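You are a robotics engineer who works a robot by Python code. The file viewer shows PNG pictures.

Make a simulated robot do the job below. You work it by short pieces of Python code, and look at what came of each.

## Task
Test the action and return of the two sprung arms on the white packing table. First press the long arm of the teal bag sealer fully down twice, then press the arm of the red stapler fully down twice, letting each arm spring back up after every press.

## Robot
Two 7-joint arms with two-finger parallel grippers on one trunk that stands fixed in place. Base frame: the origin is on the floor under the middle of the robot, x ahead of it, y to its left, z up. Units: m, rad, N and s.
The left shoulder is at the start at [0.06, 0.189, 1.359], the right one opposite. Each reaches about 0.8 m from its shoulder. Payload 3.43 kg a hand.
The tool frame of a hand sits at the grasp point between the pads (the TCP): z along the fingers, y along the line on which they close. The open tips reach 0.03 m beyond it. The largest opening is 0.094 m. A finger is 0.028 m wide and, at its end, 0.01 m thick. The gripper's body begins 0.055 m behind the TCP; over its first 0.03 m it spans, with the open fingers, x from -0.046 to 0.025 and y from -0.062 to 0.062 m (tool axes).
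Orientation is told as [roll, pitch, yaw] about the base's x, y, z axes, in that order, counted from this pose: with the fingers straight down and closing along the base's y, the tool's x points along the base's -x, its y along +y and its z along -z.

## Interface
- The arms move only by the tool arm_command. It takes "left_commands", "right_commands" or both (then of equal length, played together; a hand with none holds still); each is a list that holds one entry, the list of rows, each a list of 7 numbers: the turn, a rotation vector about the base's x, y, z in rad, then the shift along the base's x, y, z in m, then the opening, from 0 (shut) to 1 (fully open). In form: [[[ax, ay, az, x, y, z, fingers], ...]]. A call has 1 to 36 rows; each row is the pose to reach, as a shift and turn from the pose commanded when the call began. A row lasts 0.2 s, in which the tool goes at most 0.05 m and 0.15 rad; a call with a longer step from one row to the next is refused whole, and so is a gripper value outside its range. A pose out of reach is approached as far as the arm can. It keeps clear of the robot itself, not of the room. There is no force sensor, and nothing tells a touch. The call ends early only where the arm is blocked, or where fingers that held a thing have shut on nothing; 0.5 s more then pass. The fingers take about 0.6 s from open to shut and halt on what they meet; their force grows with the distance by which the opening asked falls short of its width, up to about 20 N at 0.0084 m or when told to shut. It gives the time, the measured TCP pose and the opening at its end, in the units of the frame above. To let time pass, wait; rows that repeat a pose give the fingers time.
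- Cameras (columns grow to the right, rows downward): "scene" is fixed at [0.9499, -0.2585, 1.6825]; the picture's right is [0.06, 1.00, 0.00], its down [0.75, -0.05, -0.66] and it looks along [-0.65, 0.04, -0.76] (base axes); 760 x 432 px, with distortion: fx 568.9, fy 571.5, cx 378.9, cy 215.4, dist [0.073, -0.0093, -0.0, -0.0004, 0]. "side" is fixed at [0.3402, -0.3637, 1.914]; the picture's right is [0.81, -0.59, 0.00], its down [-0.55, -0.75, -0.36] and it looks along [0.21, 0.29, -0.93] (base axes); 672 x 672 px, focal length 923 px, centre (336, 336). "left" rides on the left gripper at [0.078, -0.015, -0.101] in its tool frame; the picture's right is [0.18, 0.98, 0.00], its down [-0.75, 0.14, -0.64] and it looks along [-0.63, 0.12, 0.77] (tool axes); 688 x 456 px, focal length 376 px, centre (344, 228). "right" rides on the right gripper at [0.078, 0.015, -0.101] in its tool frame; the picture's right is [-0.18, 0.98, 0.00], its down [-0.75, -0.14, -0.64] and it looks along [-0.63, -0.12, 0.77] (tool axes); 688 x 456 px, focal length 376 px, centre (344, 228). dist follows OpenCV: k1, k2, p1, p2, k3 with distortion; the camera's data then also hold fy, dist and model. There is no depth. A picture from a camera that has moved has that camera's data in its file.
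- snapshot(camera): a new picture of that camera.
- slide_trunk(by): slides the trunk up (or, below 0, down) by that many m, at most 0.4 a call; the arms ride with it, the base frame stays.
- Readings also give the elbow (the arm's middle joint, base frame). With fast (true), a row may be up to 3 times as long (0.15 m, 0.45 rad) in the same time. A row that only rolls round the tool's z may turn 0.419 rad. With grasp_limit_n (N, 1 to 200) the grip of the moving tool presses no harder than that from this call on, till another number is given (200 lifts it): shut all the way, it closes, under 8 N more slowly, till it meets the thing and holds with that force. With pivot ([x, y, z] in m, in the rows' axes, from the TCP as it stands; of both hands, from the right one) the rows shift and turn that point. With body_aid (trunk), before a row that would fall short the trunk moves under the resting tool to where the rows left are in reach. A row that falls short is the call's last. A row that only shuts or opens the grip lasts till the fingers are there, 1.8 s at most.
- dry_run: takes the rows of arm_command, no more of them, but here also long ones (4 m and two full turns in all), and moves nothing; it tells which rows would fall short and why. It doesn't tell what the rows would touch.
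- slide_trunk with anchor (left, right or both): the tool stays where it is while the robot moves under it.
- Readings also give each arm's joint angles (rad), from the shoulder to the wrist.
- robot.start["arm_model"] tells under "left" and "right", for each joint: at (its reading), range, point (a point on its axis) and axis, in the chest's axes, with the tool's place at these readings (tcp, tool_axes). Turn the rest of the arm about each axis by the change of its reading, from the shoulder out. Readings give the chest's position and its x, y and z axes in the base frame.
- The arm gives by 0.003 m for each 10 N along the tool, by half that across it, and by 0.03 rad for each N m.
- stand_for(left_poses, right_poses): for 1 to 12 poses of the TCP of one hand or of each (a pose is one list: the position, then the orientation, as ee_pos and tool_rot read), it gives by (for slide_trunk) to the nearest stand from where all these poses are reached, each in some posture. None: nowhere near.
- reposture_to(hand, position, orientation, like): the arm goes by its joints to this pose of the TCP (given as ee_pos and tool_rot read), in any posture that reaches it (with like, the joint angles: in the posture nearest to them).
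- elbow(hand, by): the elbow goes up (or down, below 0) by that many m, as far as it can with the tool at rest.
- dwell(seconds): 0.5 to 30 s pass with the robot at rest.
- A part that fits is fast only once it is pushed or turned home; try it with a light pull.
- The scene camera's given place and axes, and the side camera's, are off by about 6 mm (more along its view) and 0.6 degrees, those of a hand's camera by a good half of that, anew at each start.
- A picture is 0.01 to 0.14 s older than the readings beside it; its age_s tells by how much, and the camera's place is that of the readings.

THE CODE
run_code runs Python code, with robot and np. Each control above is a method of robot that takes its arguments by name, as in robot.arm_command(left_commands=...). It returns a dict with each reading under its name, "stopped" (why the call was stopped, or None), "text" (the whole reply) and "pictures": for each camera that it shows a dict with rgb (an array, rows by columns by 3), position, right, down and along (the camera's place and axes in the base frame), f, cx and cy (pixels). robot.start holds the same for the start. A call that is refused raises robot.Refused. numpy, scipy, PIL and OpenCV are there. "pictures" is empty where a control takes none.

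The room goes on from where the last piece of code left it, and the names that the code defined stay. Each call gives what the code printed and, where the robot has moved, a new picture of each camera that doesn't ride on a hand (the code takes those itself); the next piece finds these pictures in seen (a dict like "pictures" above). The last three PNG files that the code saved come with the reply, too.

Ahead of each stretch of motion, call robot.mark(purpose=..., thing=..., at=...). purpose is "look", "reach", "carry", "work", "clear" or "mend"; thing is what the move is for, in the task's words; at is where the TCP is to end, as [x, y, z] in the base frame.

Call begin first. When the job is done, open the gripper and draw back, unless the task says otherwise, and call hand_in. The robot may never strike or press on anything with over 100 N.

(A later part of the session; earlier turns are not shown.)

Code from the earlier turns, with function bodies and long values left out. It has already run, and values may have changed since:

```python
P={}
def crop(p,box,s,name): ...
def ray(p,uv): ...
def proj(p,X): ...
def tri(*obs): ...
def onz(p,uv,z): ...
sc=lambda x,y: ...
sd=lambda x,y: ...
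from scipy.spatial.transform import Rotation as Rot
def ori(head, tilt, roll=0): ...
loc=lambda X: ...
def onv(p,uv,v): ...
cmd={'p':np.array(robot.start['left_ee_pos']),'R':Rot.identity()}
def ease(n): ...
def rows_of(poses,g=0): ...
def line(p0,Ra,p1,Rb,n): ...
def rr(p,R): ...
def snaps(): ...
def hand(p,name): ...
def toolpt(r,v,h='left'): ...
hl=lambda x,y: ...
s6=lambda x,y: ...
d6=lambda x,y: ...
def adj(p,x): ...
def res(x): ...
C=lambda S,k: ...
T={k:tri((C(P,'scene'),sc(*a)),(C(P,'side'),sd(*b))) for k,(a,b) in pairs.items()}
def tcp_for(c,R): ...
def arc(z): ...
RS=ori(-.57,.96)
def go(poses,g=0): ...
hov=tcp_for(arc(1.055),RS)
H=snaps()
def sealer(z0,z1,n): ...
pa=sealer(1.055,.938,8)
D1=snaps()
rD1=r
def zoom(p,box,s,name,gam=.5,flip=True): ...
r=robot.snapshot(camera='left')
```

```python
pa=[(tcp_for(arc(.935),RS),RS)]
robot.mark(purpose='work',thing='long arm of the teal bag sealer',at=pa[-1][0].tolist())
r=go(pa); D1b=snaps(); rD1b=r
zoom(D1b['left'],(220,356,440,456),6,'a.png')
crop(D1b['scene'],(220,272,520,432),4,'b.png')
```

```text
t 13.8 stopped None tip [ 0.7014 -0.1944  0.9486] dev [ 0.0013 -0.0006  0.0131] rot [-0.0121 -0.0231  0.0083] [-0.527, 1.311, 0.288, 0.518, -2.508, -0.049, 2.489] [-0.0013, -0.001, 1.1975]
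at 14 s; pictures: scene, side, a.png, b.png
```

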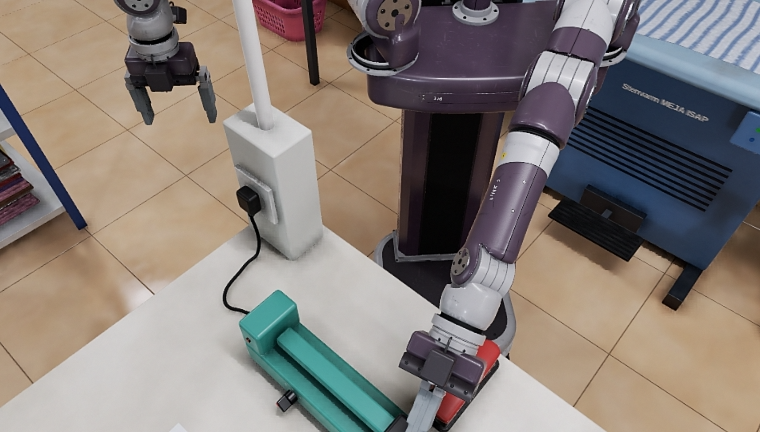

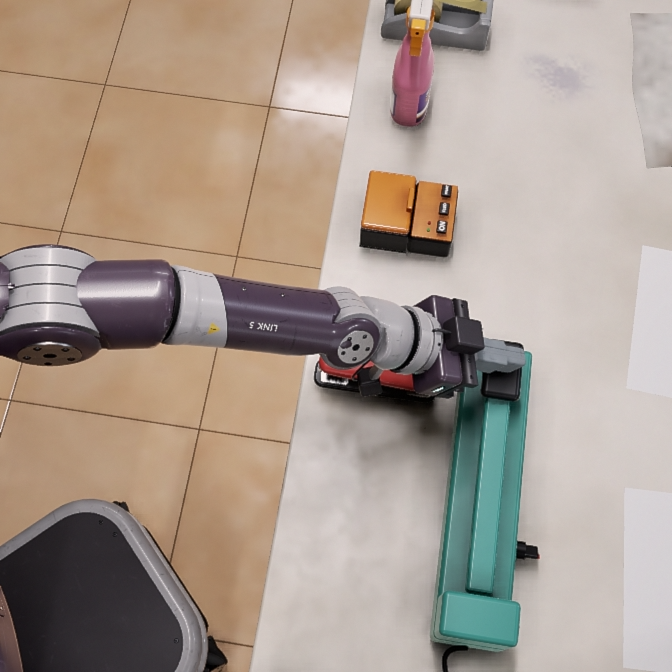

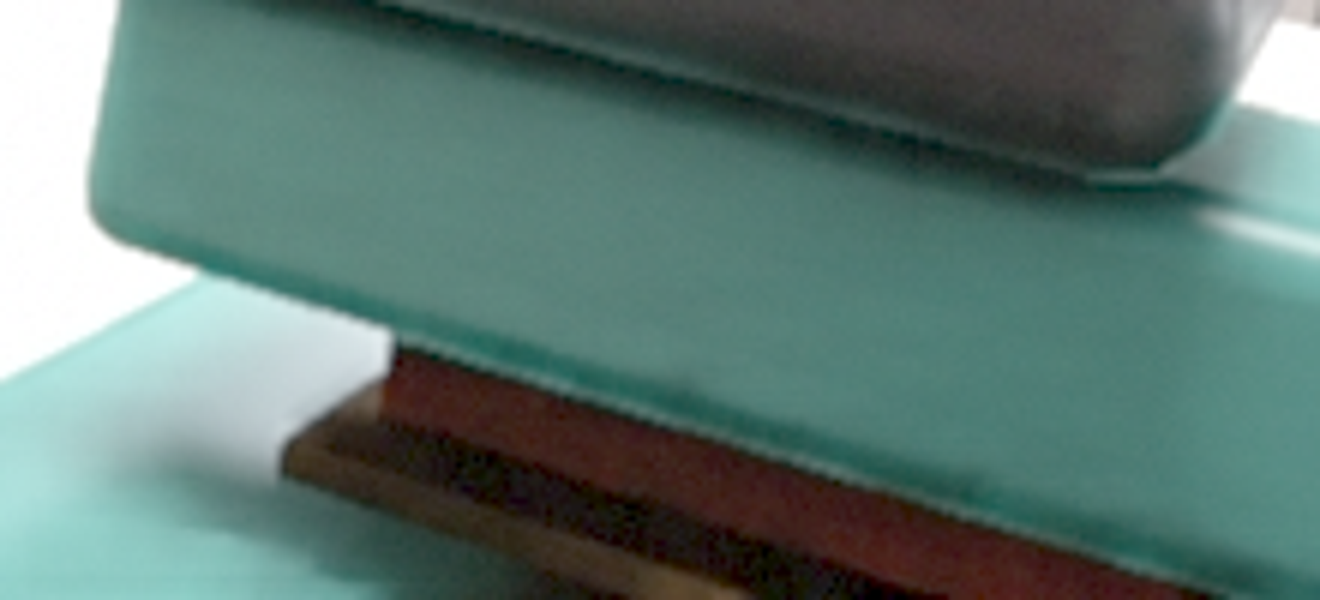

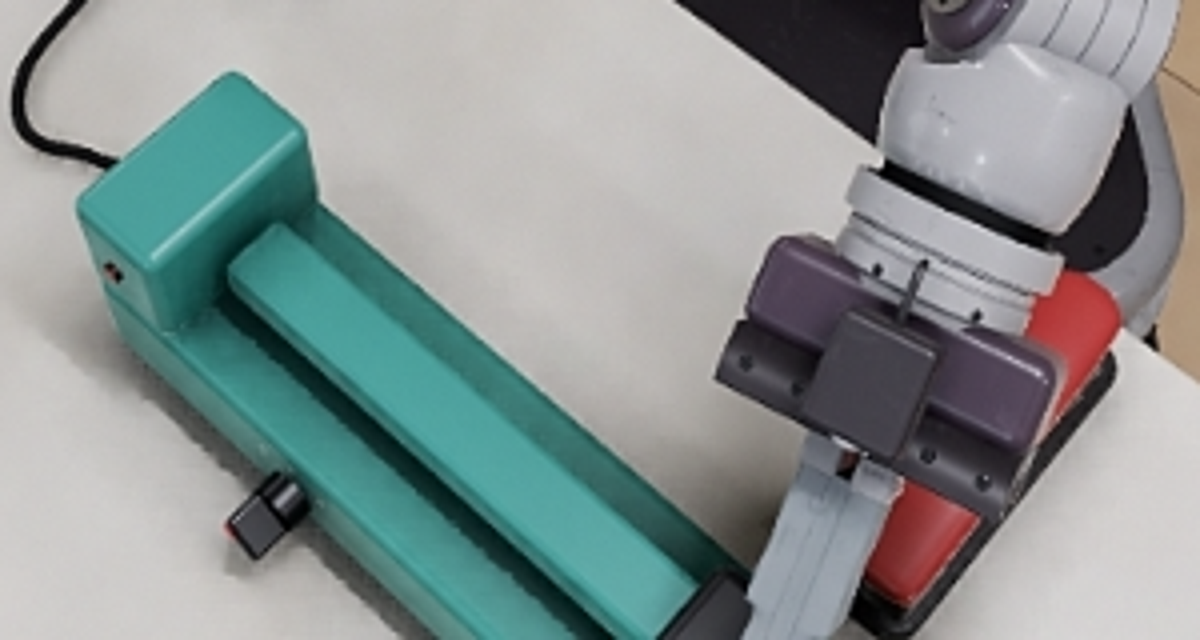

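```python
pa=sealer(.935,1.055,6)
print(robot.dry_run(left_commands=[rows_of(pa)])['text'])
robot.mark(purpose='clear',thing='long arm of the teal bag sealer',at=pa[-1][0].tolist())
r=go(pa); U1=snaps(); hand(U1['left'],'a.png')
crop(U1['scene'],(220,272,520,432),4,'b.png')
```

```text
left hand would fall short: row 5, 6 (row 5: joint 5 at its end (1 is at the shoulder); short by 0.022 m and 0.0 rad; another posture of the arm reaches the last pose; with body_aid the robot looks for a place from which the rows are in reach)
t 15.3 stopped None tip [ 0.6829 -0.2078  1.0258] dev [ 0.0038  0.0064 -0.0293] rot [-0.006   0.0002 -0.0024] [-0.56, 1.236, -0.145, 1.063, -2.615, -0.024, 2.613] [0.0005, -0.0015, 1.198]
at 15 s; pictures: scene, side, a.png, b.png
```

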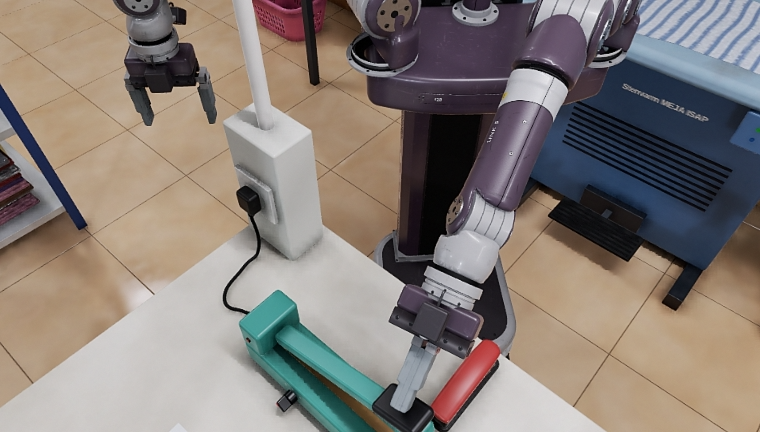

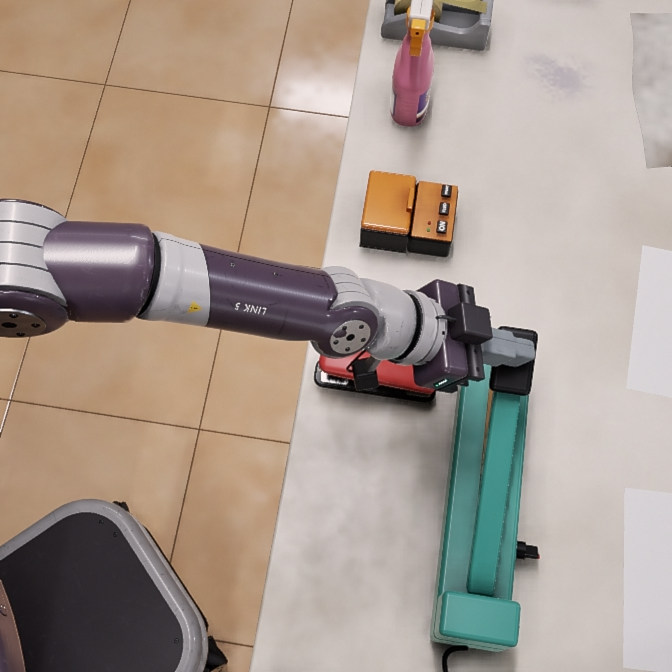

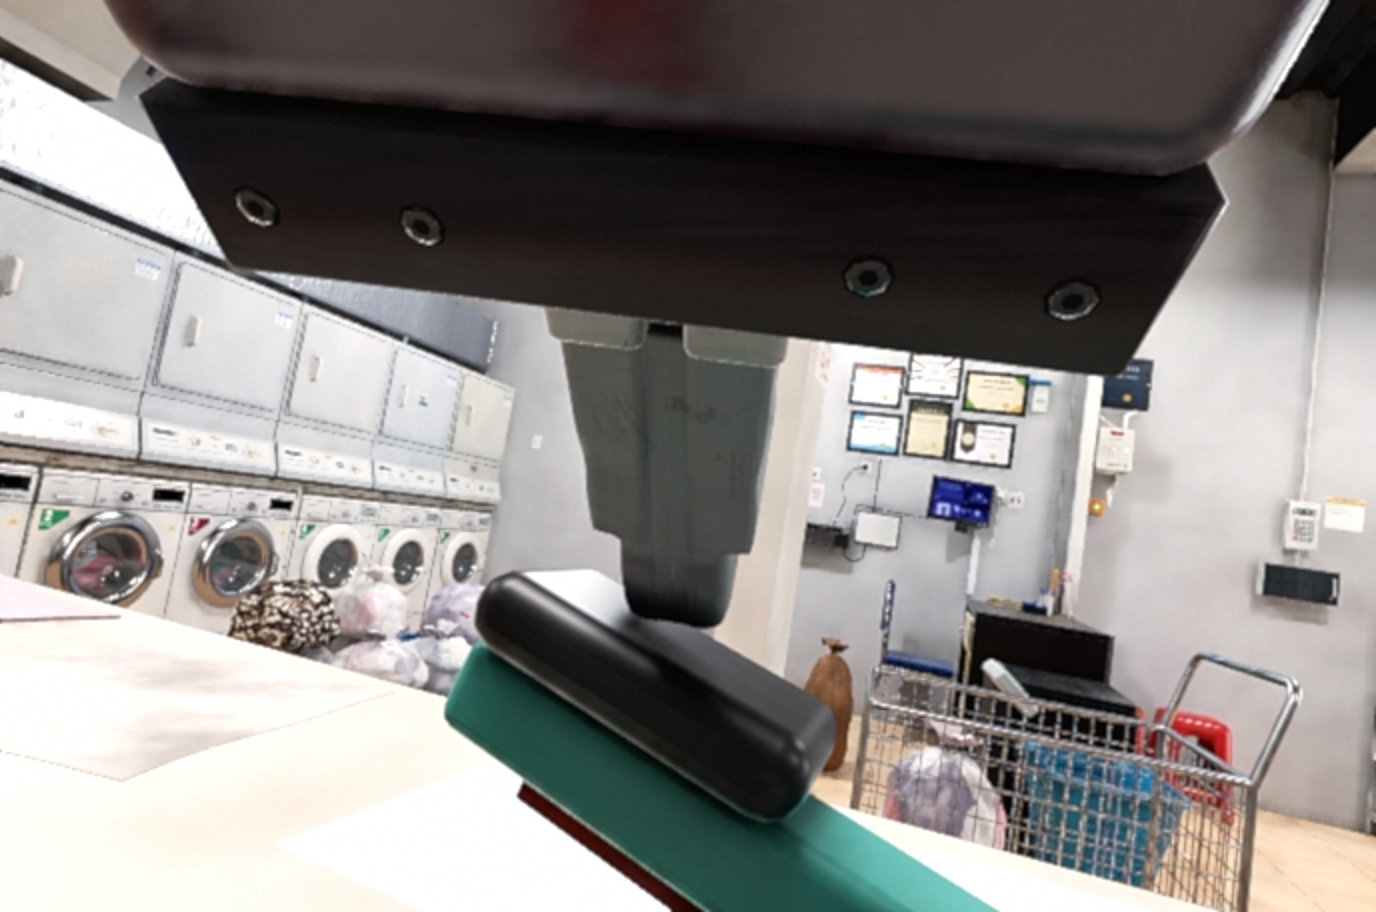

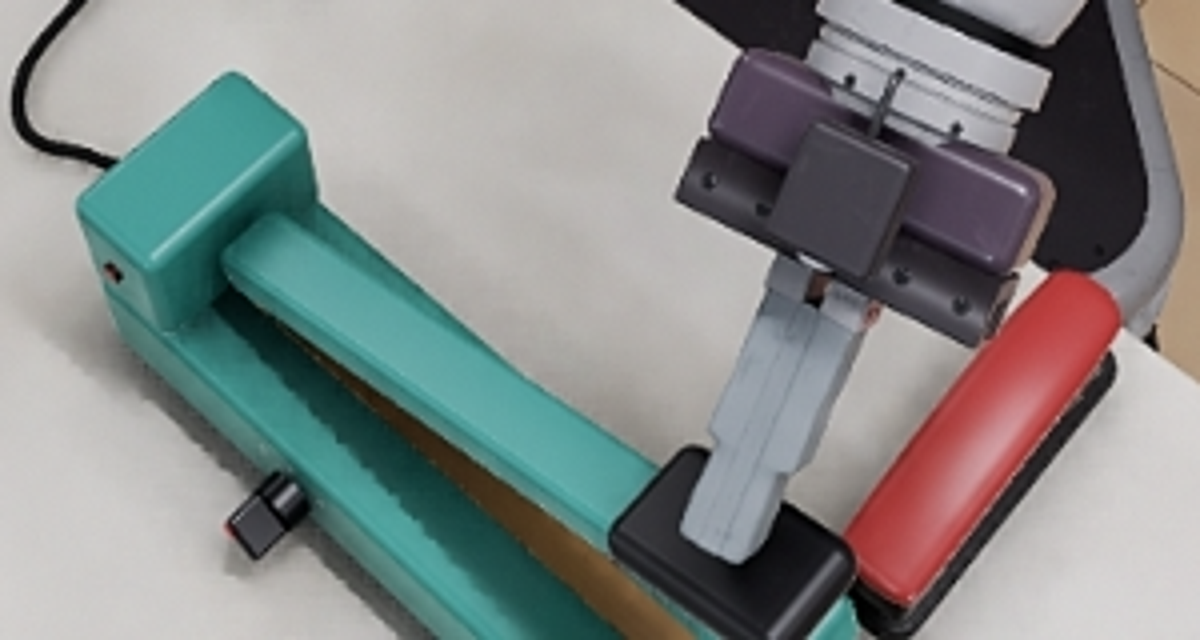

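```python
print(r['text'])
rU=r
cmd['p']=np.array(r['left_ee_pos']); cmd['R']=Rot.from_euler('xyz',r['left_tool_rot'])
def tipline(c0,Ra,c1,Rb,n): return [(tcp_for(c,R),R) for c,R in line(np.array(c0),Ra,np.array(c1),Rb,n)]
tip=toolpt(r,[.0135,0,.0295])
for hd,tl in [(-.64,.96),(-.70,.96),(-.70,1.0),(-.76,.98)]:
    R=ori(hd,tl)
    a=tipline(tip,cmd['R'],arc(1.055),R,3)
    b=[(tcp_for(arc(1.055-.117*t),R),R) for t in ease(7)]
    c=[(tcp_for(arc(.938+.122*t),R),R) for t in ease(6)]
    print(hd,tl,robot.dry_run(left_commands=[rows_of(a+b+c)])['text'])
    R2=ori(-.42,tl-.04);R3=ori(-.47,.3)
    d=[(tcp_for([.64,-.17,1.065],R2),R2),(tcp_for([.563,-.068,.935],R3),R3),(tcp_for([.563,-.068,.87],R3),R3)]
    print('   ',robot.dry_run(left_commands=[rows_of(a+b+c+d)])['text'])
```

```text
t: 15.3
left_ee_pos: [0.6691, -0.1987, 1.0537]
left_tool_rot: [-0.009, -0.963, -0.565]
left_finger_gap: 0.0
left_joint angles: [-0.56, 1.236, -0.145, 1.063, -2.615, -0.024, 2.613]
left_elbow: [0.3178, 0.0284, 1.2921]
left hand out of reach, approached as far as the arm can: row 5 (row 5: joint 5 at its end (1 is at the shoulder); short by 0.024 m and 0.0 rad)
right_ee_pos: [0.1676, -0.5419, 1.0734]
right_tool_rot: [0.002, 0.001, 0.001]
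right_finger_gap: 0.0939
right_joint angles: [1.276, 0.22, 0.442, 1.745, -0.002, 0.735, -1.274]
right_elbow: [0.1082, -0.3397, 1.4581]
left joints allow a turn about the tool's z of: [5.76, -0.349]
trunk travel left (down, up): [-0.77, 0.22]
chest position: [0.0005, -0.0015, 1.198]
chest axes: [[1.0, 0.0001, -0.001], [-0.0001, 1.0, 0.0017], [0.001, -0.0017, 1.0]]
-0.64 0.96 every row is in reach
    left hand would fall short: row 17, 18, 19 (row 17: the arm can't take that pose from this posture; short by 0.036 m and 0.157 rad; another posture of the arm reaches the last pose; with body_aid the robot looks for a place from which the rows are in reach)
-0.7 0.96 every row is in reach
    left hand would fall short: row 17, 18, 19 (row 17: joint 5 at its end (1 is at the shoulder); short by 0.029 m and 0.14 rad; another posture of the arm reaches the last pose; with body_aid the robot looks for a place from which the rows are in reach)
-0.7 1.0 every row is in reach
    every row is in reach
-0.76 0.98 every row is in reach
    every row is in reach
at 15 s; pictures: scene, side
```

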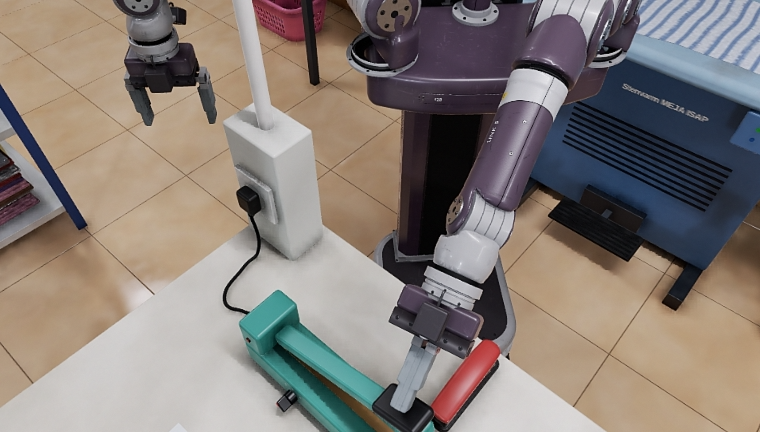

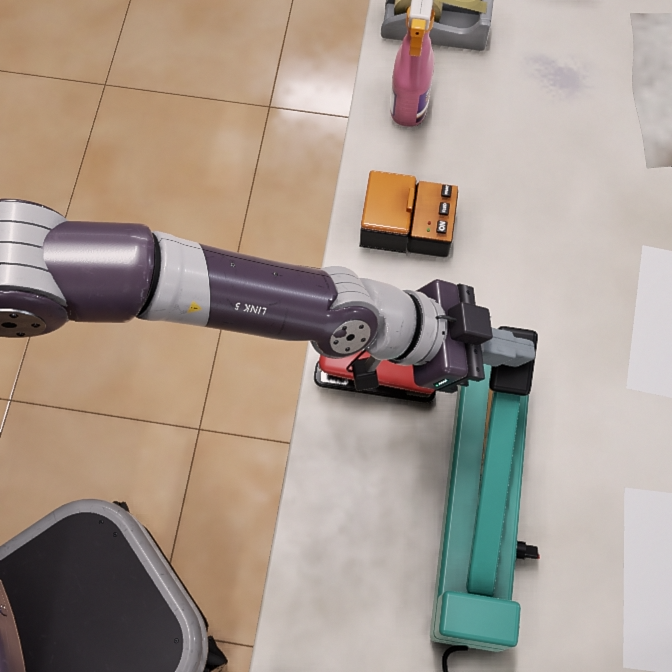

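```python
RS=ori(-.74,.99)
pa=tipline(tip,cmd['R'],arc(1.055),RS,3)
t=robot.dry_run(left_commands=[rows_of(pa)])['text'];print(t)
if t.startswith('every'):
    robot.mark(purpose='clear',thing='long arm of the teal bag sealer',at=pa[-1][0].tolist())
    r=go(pa); U1=snaps(); hand(U1['left'],'a.png')
    crop(U1['scene'],(220,272,520,432),4,'b.png')
```

```text
every row is in reach
t 16.4 stopped None tip [ 0.6814 -0.214   1.0551] dev [ 0.002 -0.     0.   ] rot [-0.0027 -0.007   0.0022] [-0.518, 0.99, 0.311, 0.756, -2.059, -0.209, 1.946] [0.0025, -0.0021, 1.194]
at 16 s; pictures: scene, side, a.png, b.png
```

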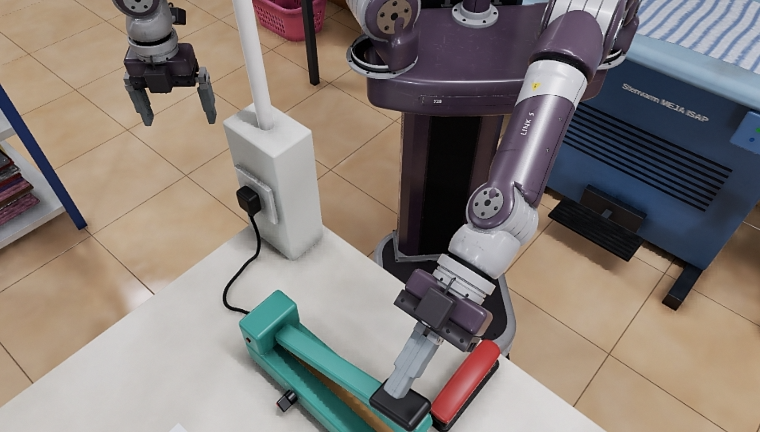

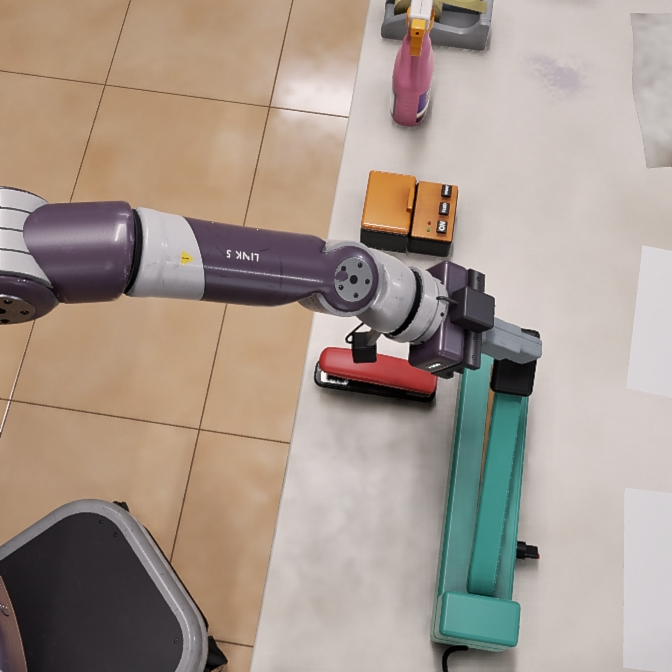

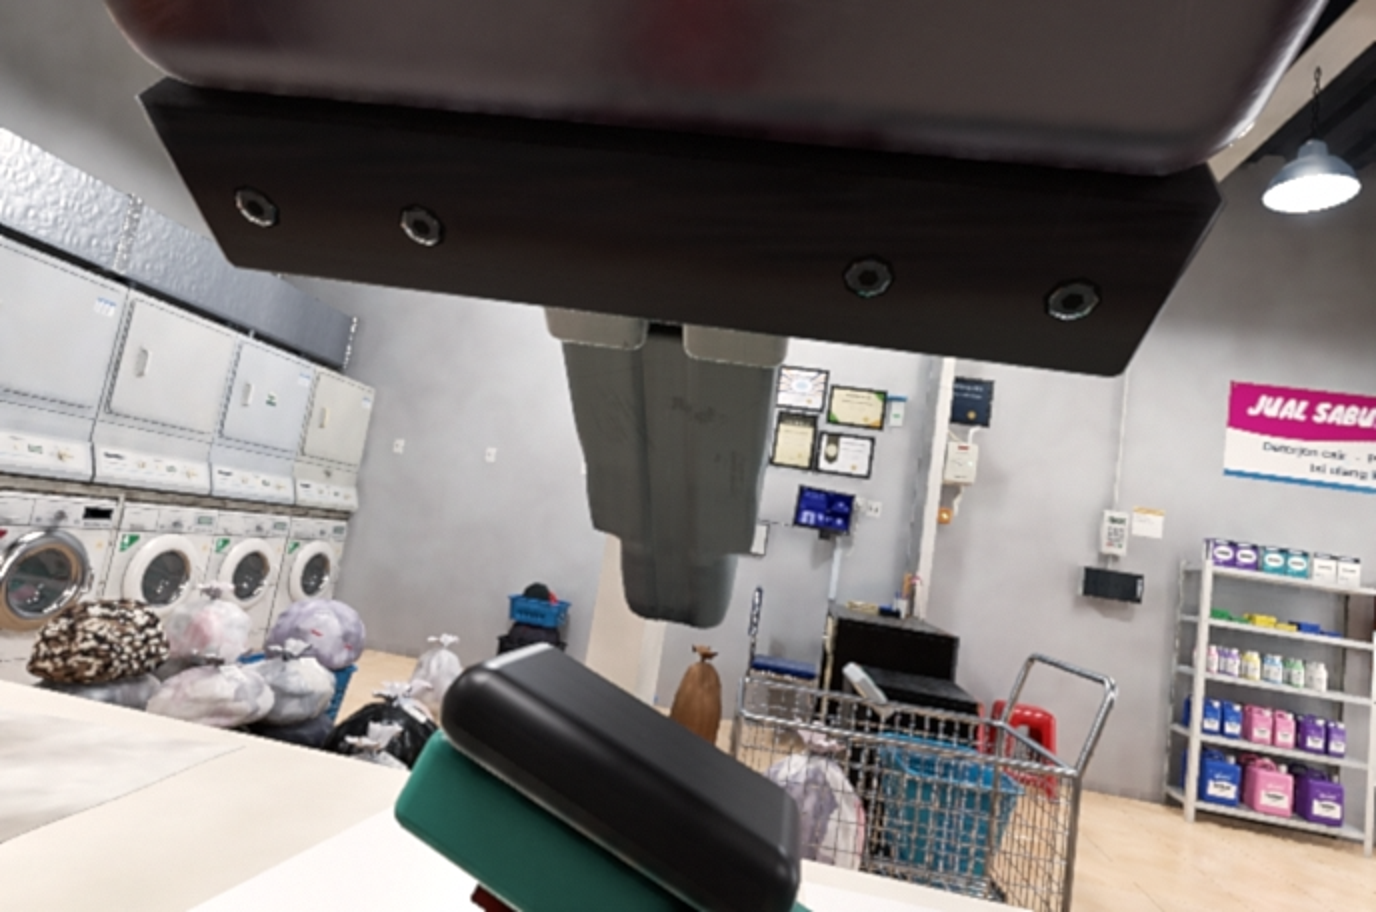

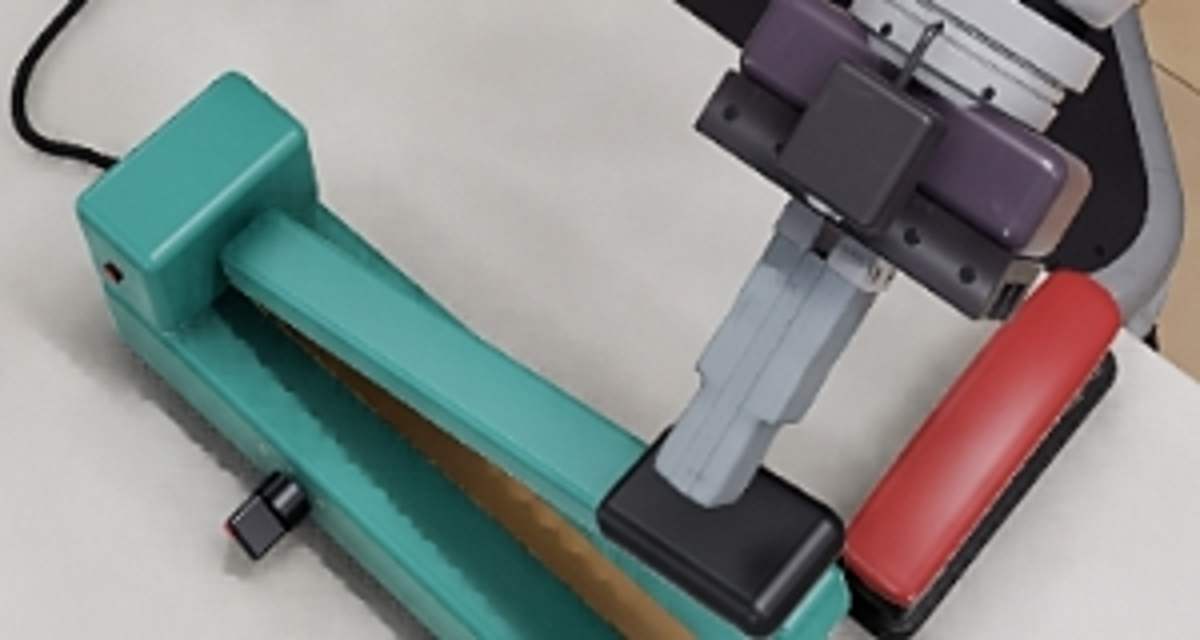

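```python
pa=sealer(1.055,.9365,8)
t=robot.dry_run(left_commands=[rows_of(pa+sealer(.9365,1.06,6))])['text'];print(t)
if t.startswith('every'):
    robot.mark(purpose='work',thing='long arm of the teal bag sealer',at=pa[-1][0].tolist())
    r=go(pa); D2=snaps(); zoom(D2['left'],(200,280,460,456),5,'a.png')
    crop(D2['scene'],(220,272,520,432),4,'b.png')
```

```text
every row is in reach
t 18.4 stopped None tip [ 0.7019 -0.1922  0.9465] dev [0.0019 0.0017 0.0096] rot [-0.0134 -0.0203  0.0059] [-0.464, 1.306, 0.443, 0.29, -1.99, -0.253, 1.854] [-0.001, -0.0011, 1.1954]
at 18 s; pictures: scene, side, a.png, b.png
```

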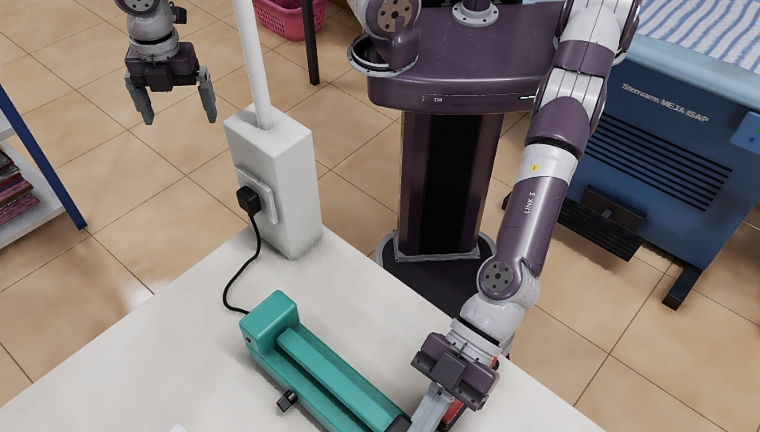

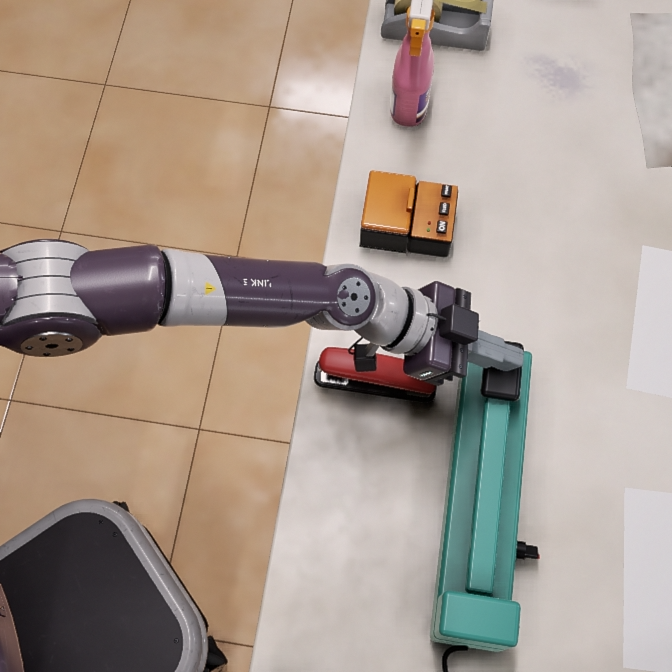

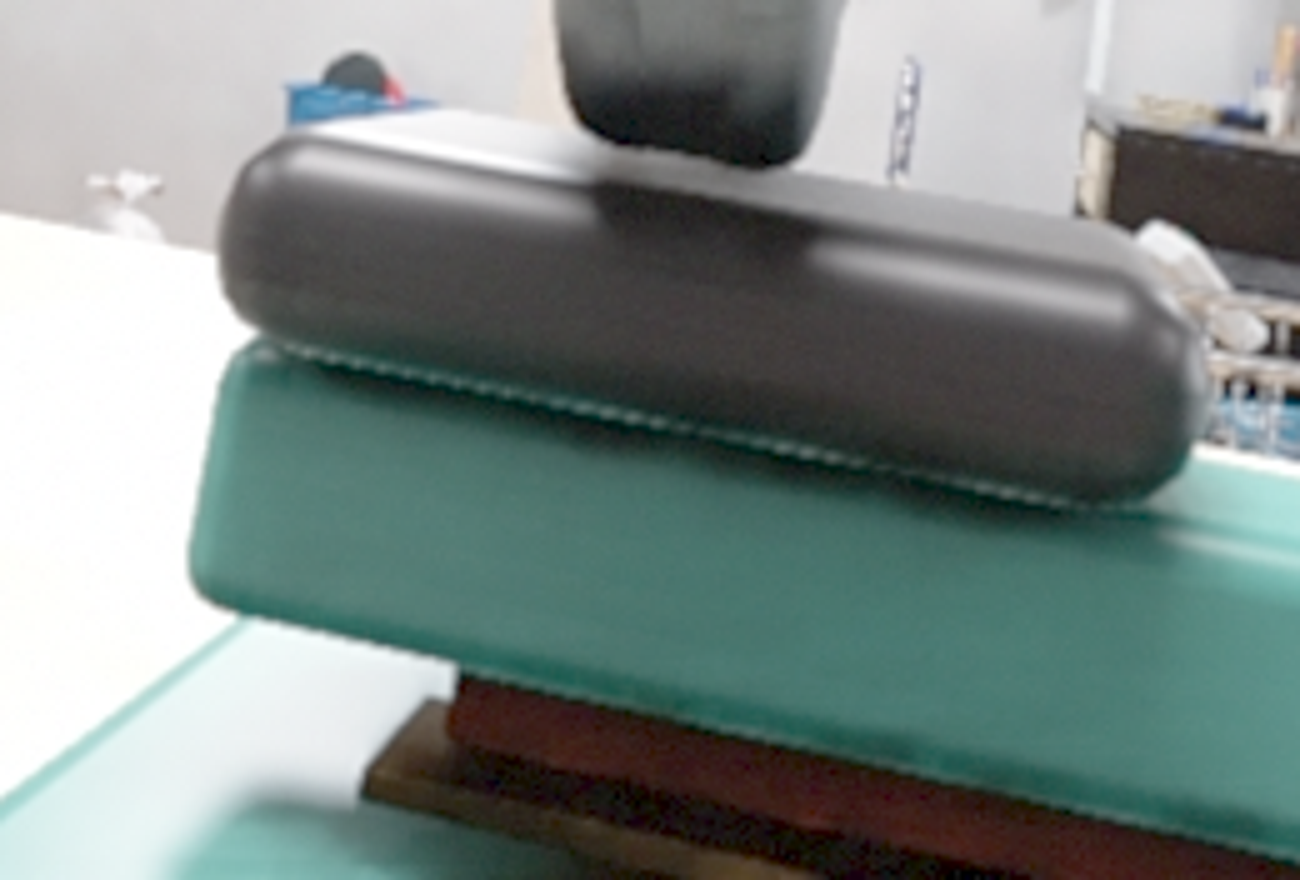

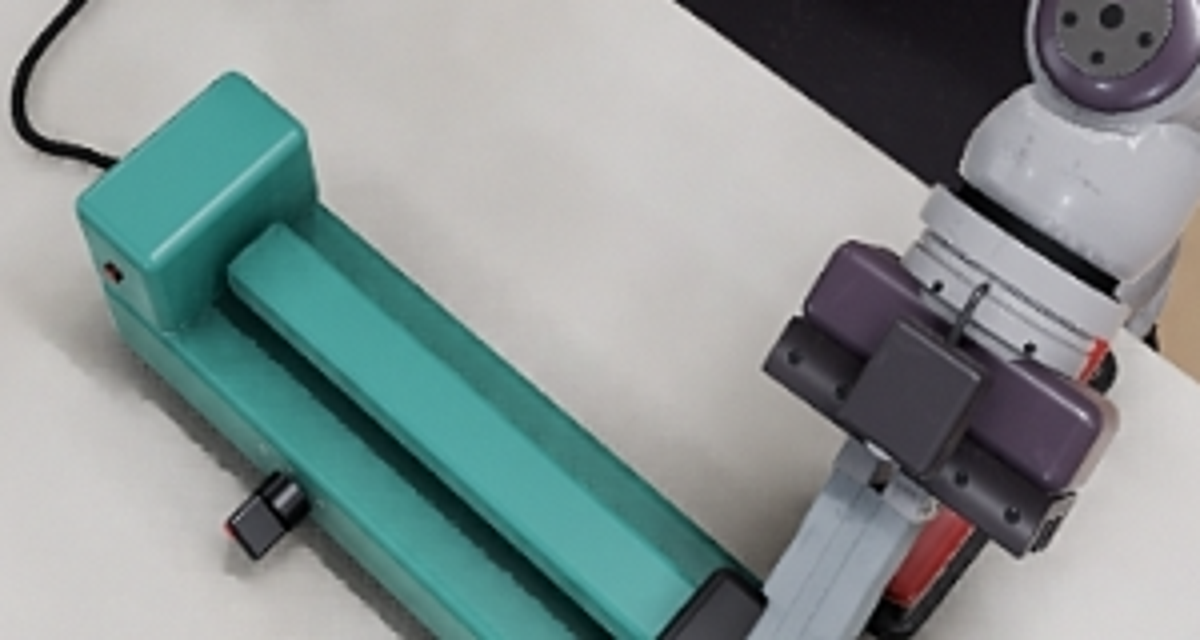

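```python
pa=sealer(.9365,1.055,6)
t=robot.dry_run(left_commands=[rows_of(pa)])['text'];print(t)
if t.startswith('every'):
    robot.mark(purpose='clear',thing='long arm of the teal bag sealer',at=pa[-1][0].tolist())
    r=go(pa); U2=snaps()
    crop(U2['scene'],(220,272,520,432),4,'b.png')
nose=T['st nose'][0]; back=(T['st back near'][0]+T['st back far'][0])/2
A=back-nose;A[2]=0;A/=np.linalg.norm(A); print(nose,back,A,proj(C(P,'left'),nose)*3)
sp=nose+.022*A; sp[2]=.912
print(sp,(proj(C(P,'side'),sp)-[305,330])*8,(proj(C(P,'scene'),sp)-[410,325])*8,proj(C(P,'left'),sp)*3)
from scipy.interpolate import PchipInterpolator as PC
def to_stapler(hm,tm,n=13,k=.36):
    c0=arc(1.055);c1=np.r_[sp[:2],.935];out=[]
    hd=PC([-.01,0,k,1,1.01],[-.74,-.74,hm,-.5,-.5]);tl=PC([-.01,0,k,1,1.01],[.99,.99,tm,.3,.3])
    for i,e in enumerate(ease(n)):
        t=(i+1)/n;c=c0+(c1-c0)*e;c[2]=c0[2]+(c1[2]-c0[2])*e**2.2
        R=ori(float(hd(t)),float(tl(t)));out.append((tcp_for(c,R),R))
    return out
for hm,tm in [(-.6,.8),(-.5,.9),(-.45,.9),(-.45,.97),(-.4,.9),(-.4,.97)]:
    print(hm,tm,robot.dry_run(left_commands=[rows_of(to_stapler(hm,tm)+[(tcp_for(np.r_[sp[:2],.865],ori(-.5,.3)),ori(-.5,.3))])])['text'])
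```

```text
every row is in reach
t 19.9 stopped None tip [ 0.6812 -0.2133  1.0542] dev [ 0.0019  0.0007 -0.0009] rot [-0.003  -0.0041  0.0038] [-0.517, 0.991, 0.321, 0.733, -2.112, -0.218, 2.002] [0.0012, -0.0024, 1.195]
[ 0.5494 -0.054   0.9066] [ 0.6444 -0.1485  0.8882] [ 0.7089 -0.7053  0.    ] [[736.953  436.8206]]
[ 0.565  -0.0695  0.912 ] [[289.8809 234.7873]] [[607.0578 213.9184]] [[692.3023 472.9985]]
-0.6 0.8 left hand would fall short: row 6, 7, 8, 9, 10, 11, 12, 13, 14 (row 6: joint 5 at its end (1 is at the shoulder); short by 0.018 m and 0.052 rad; another posture of the arm reaches the last pose; with body_aid the robot looks for a place from which the rows are in reach)
-0.5 0.9 left hand would fall short: row 7 (row 7: the arm can't take that pose from this posture; short by 0.017 m and 0.07 rad; another posture of the arm reaches the last pose; with body_aid the robot looks for a place from which the rows are in reach)
-0.45 0.9 left hand would fall short: row 3, 4 (row 3: the arm can't take that pose from this posture; short by 0.004 m and 0.035 rad; another posture of the arm reaches the last pose; with body_aid the robot looks for a place from which the rows are in reach)
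-0.45 0.97 every row is in reach
-0.4 0.9 left hand would fall short: row 3, 4, 5 (row 3: the arm can't take that pose from this posture; short by 0.008 m and 0.087 rad; another posture of the arm reaches the last pose; with body_aid the robot looks for a place from which the rows are in reach)
-0.4 0.97 every row is in reach
at 20 s; pictures: scene, side, b.png
```

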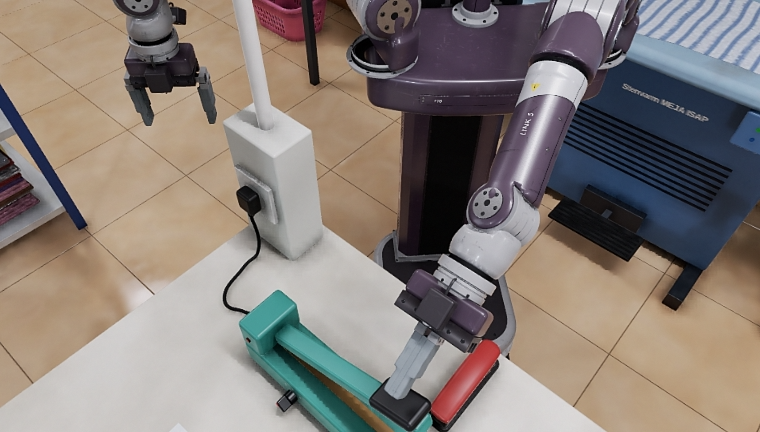

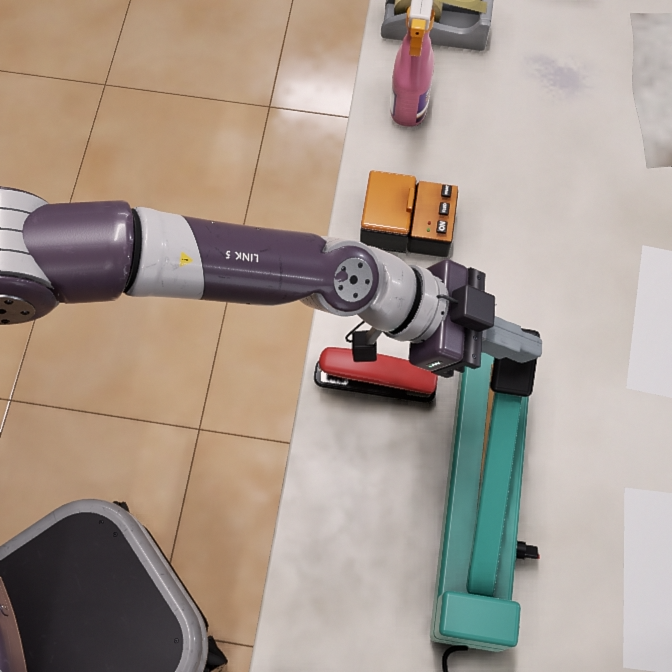

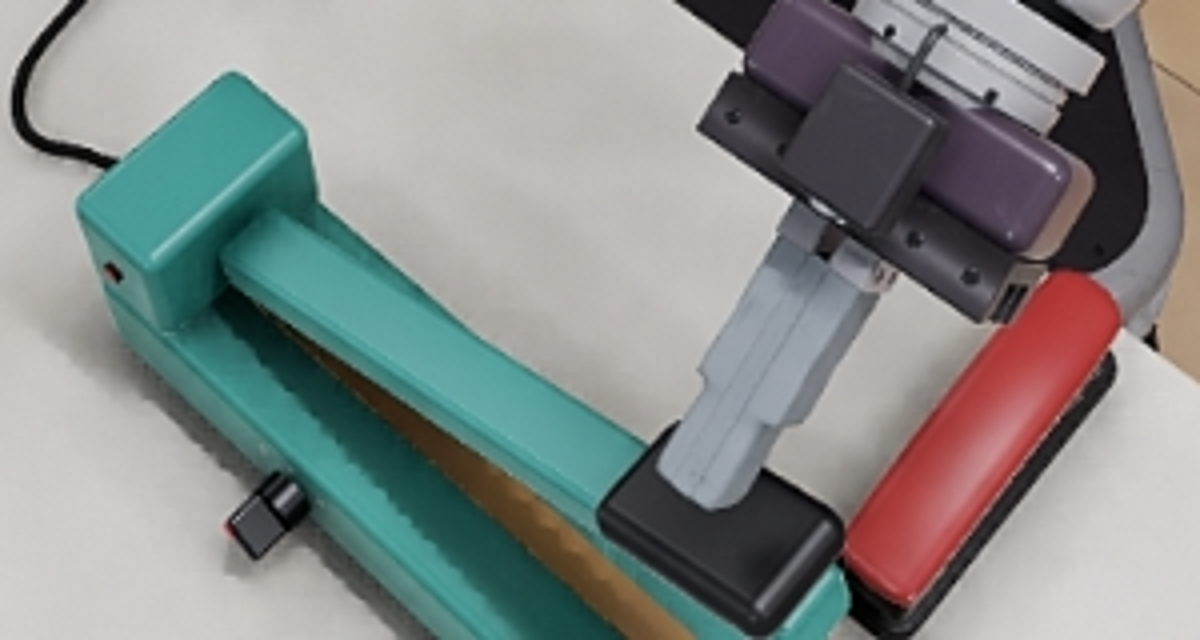

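```python
pa=to_stapler(-.42,.98,k=.38)
t=robot.dry_run(left_commands=[rows_of(pa)])['text'];print(t)
if t.startswith('every'):
    robot.mark(purpose='reach',thing='arm of the red stapler',at=pa[-1][0].tolist())
    r=go(pa); print(r['text']); S0=snaps(); rS0=r; hand(S0['left'],'a.png')
    crop(S0['scene'],(410,305,540,432),8,'b.png'); crop(S0['side'],(295,320,455,420),8,'c.png')
```

```text
every row is in reach
t 23.9 stopped None tip [ 0.5644 -0.0703  0.9339] dev [-0.0006 -0.0007 -0.0011] rot [-0.0019 -0.0035  0.    ] [-0.468, 1.117, -0.19, 1.419, 0.021, 0.49, -0.051] [0.0016, -0.0021, 1.1911]
t: 23.9
left_ee_pos: [0.568, -0.0722, 0.9661]
left_tool_rot: [0.0, -0.304, -0.5]
left_finger_gap: 0.0
left_joint angles: [-0.468, 1.117, -0.19, 1.419, 0.021, 0.49, -0.051]
left_elbow: [0.3184, 0.0604, 1.3271]
right_ee_pos: [0.1665, -0.5413, 1.0722]
right_tool_rot: [0.002, 0.001, 0.001]
right_finger_gap: 0.0939
right_joint angles: [1.276, 0.288, 0.286, 1.836, -0.002, 0.73, -1.276]
right_elbow: [0.1075, -0.3433, 1.4551]
left joints allow a turn about the tool's z of: [2.967, -2.967]
trunk travel left (down, up): [-0.767, 0.223]
chest position: [0.0016, -0.0021, 1.1911]
chest axes: [[1.0, 0.0, -0.0012], [0.0, 1.0, 0.0017], [0.0012, -0.0017, 1.0]]
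at 24 s; pictures: scene, side, a.png, b.png, c.png
```

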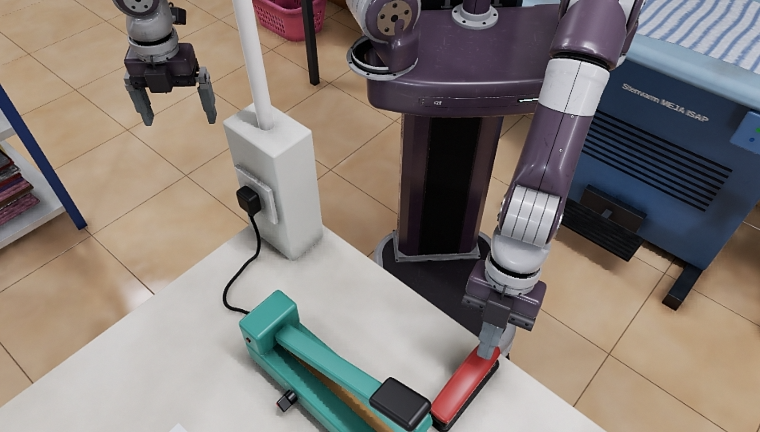

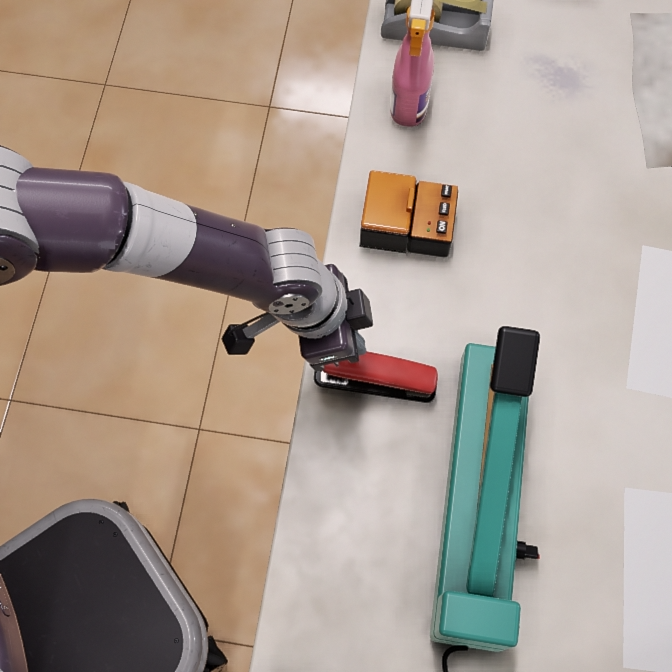

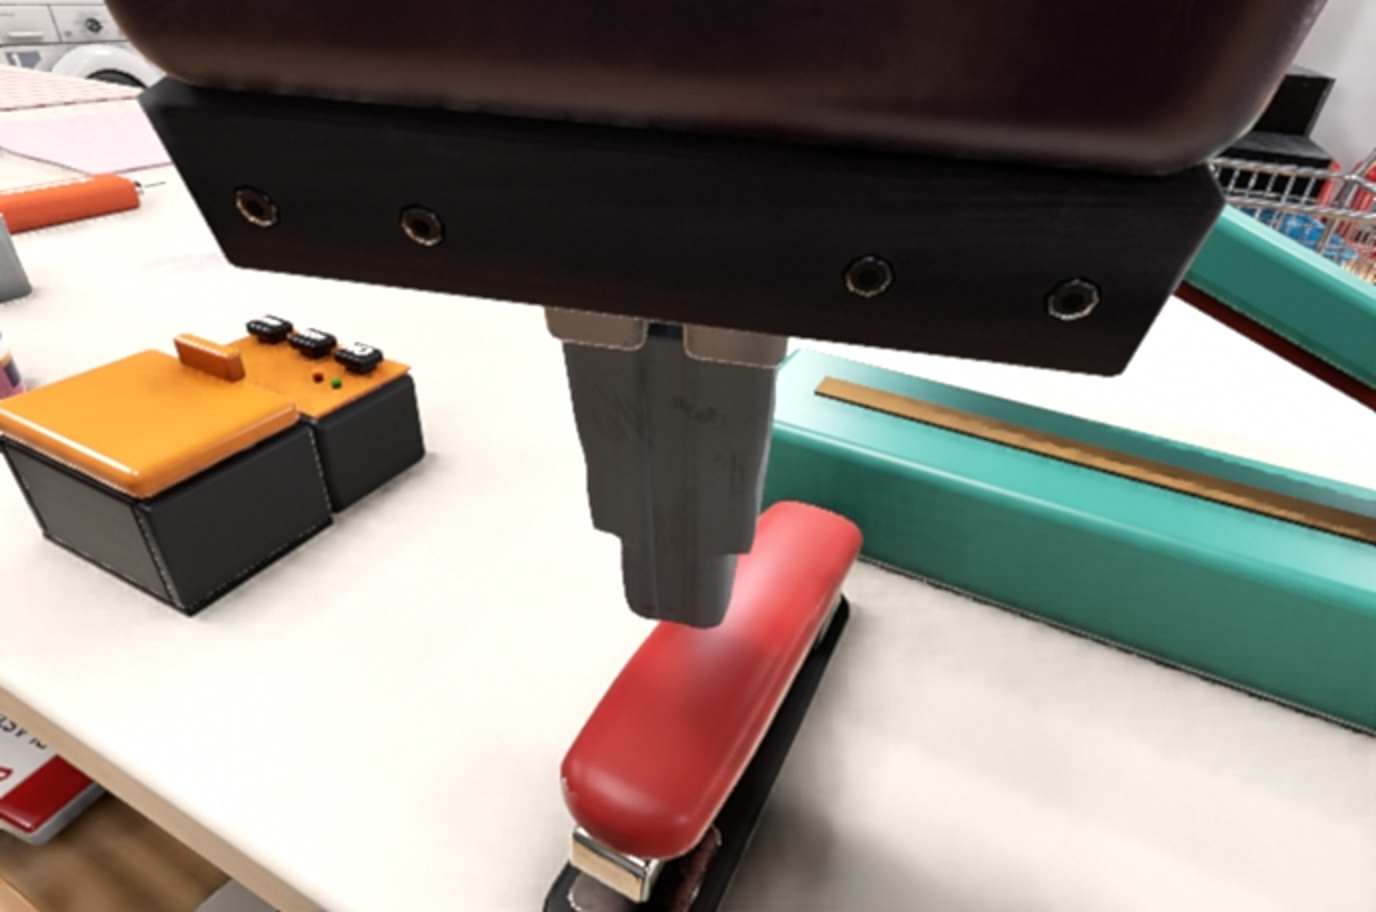

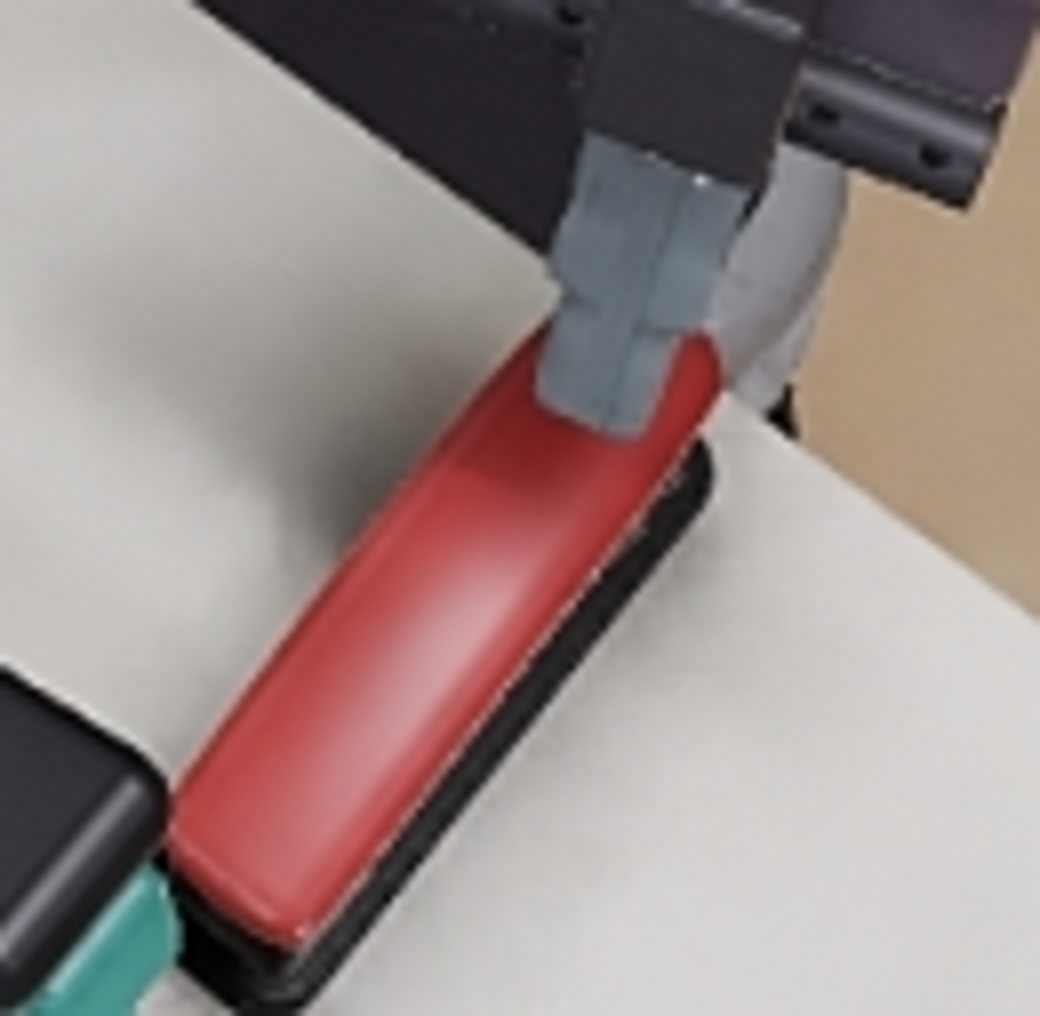

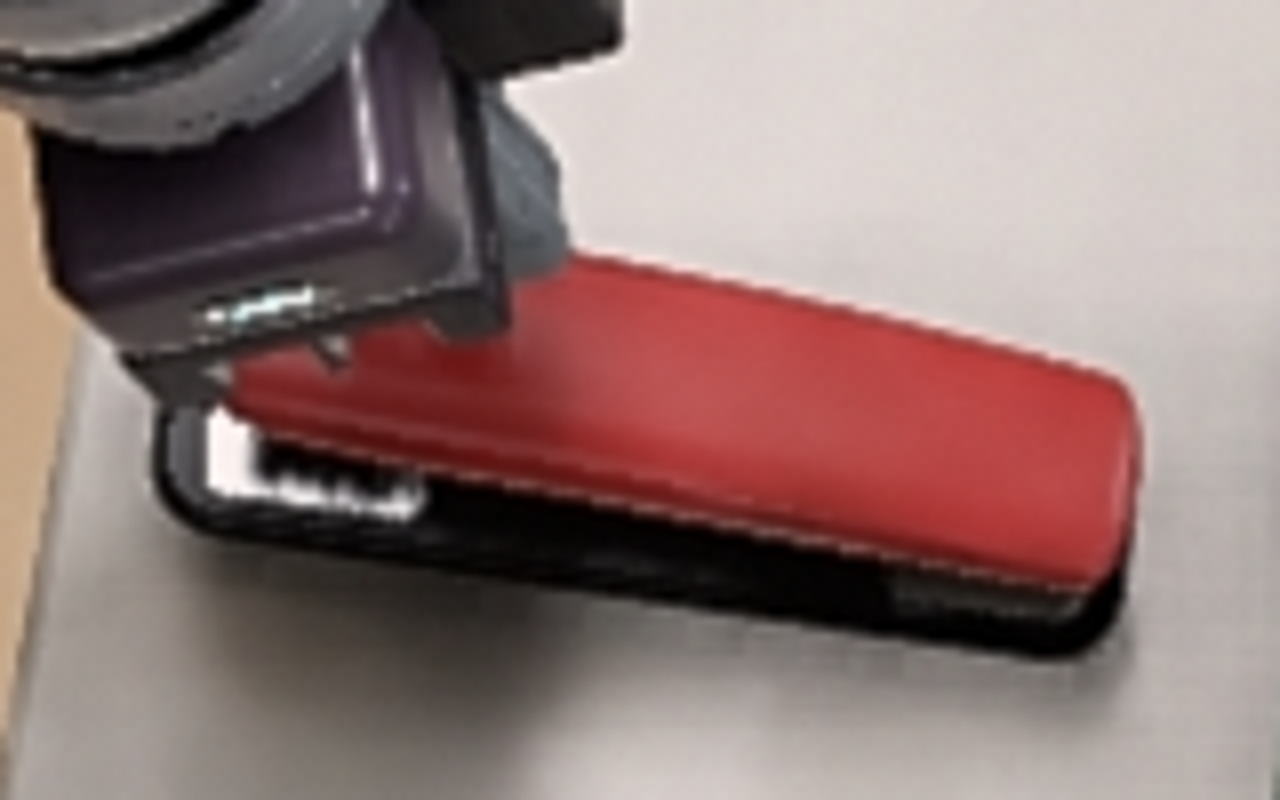

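```python
ih=lambda X,S=S0:(np.array([688,456])-proj(C(S,'left'),X))*2
print(ih(sp),ih(nose),ih(back),ih(toolpt(rS0,[.0135,0,.0295])))
print('mag low right',tri((C(S0,'left'),hl(642,902)),(C(P,'left'),(738/3,376/3))))
print('mag low left',tri((C(S0,'left'),hl(570,862)),(C(P,'left'),(776/3,410/3))))
B=np.array([A[1],-A[0],0])
def ona(p,uv,a):
    o,d=ray(p,uv);X=o+d*(a-(o-nose)@A)/(d@A);return np.array([(X-nose)@A,(X-nose)@B,X[2]])
for a in [0,.003]: print(a,[ona(C(S0,'left'),hl(*u),a) for u in [(642,902),(570,862),(645,878),(575,836)]])
print('anvil back corner',tri((C(S0,'left'),hl(720,832)),(C(S0,'side'),(295+415/8,320+515/8))))
print('base back corner',tri((C(S0,'left'),hl(848,603)),(C(S0,'side'),(295+1100/8,320+630/8))))
print('orange bottom corner',tri((C(S0,'left'),hl(190,614)),(C(S0,'side'),(360,246))))
zoom(S0['left'],(250,330,440,456),7,'a.png',.7)
zoom(P['left'],(220,100,280,180),12,'b.png',.7,False)
```

```text
[[671.1299 693.2114]] [[617.9794 791.4607]] [[817.9499 508.4339]] [[680.2906 620.6632]]
mag low right (array([ 0.5394, -0.0581,  0.8795]), array([0.0017, 0.0017]))
mag low left (array([ 0.5505, -0.044 ,  0.8815]), array([0.0015, 0.0015]))
0 [array([0.    , 0.0063, 0.8706]), array([ 0.    , -0.0124,  0.8705]), array([0.    , 0.0067, 0.8809]), array([-0.    , -0.0107,  0.8824])]
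0.003 [array([0.003 , 0.0048, 0.8638]), array([ 0.003 , -0.0147,  0.8637]), array([0.003 , 0.0052, 0.8745]), array([ 0.003 , -0.0129,  0.8761])]
anvil back corner (array([ 0.5631, -0.084 ,  0.8568]), array([0.0009, 0.0009]))
base back corner (array([ 0.6353, -0.1596,  0.852 ]), array([0.0029, 0.0029]))
orange bottom corner (array([0.6916, 0.0608, 0.8476]), array([0.0007, 0.0007]))
at 24 s; pictures: a.png, b.png
```

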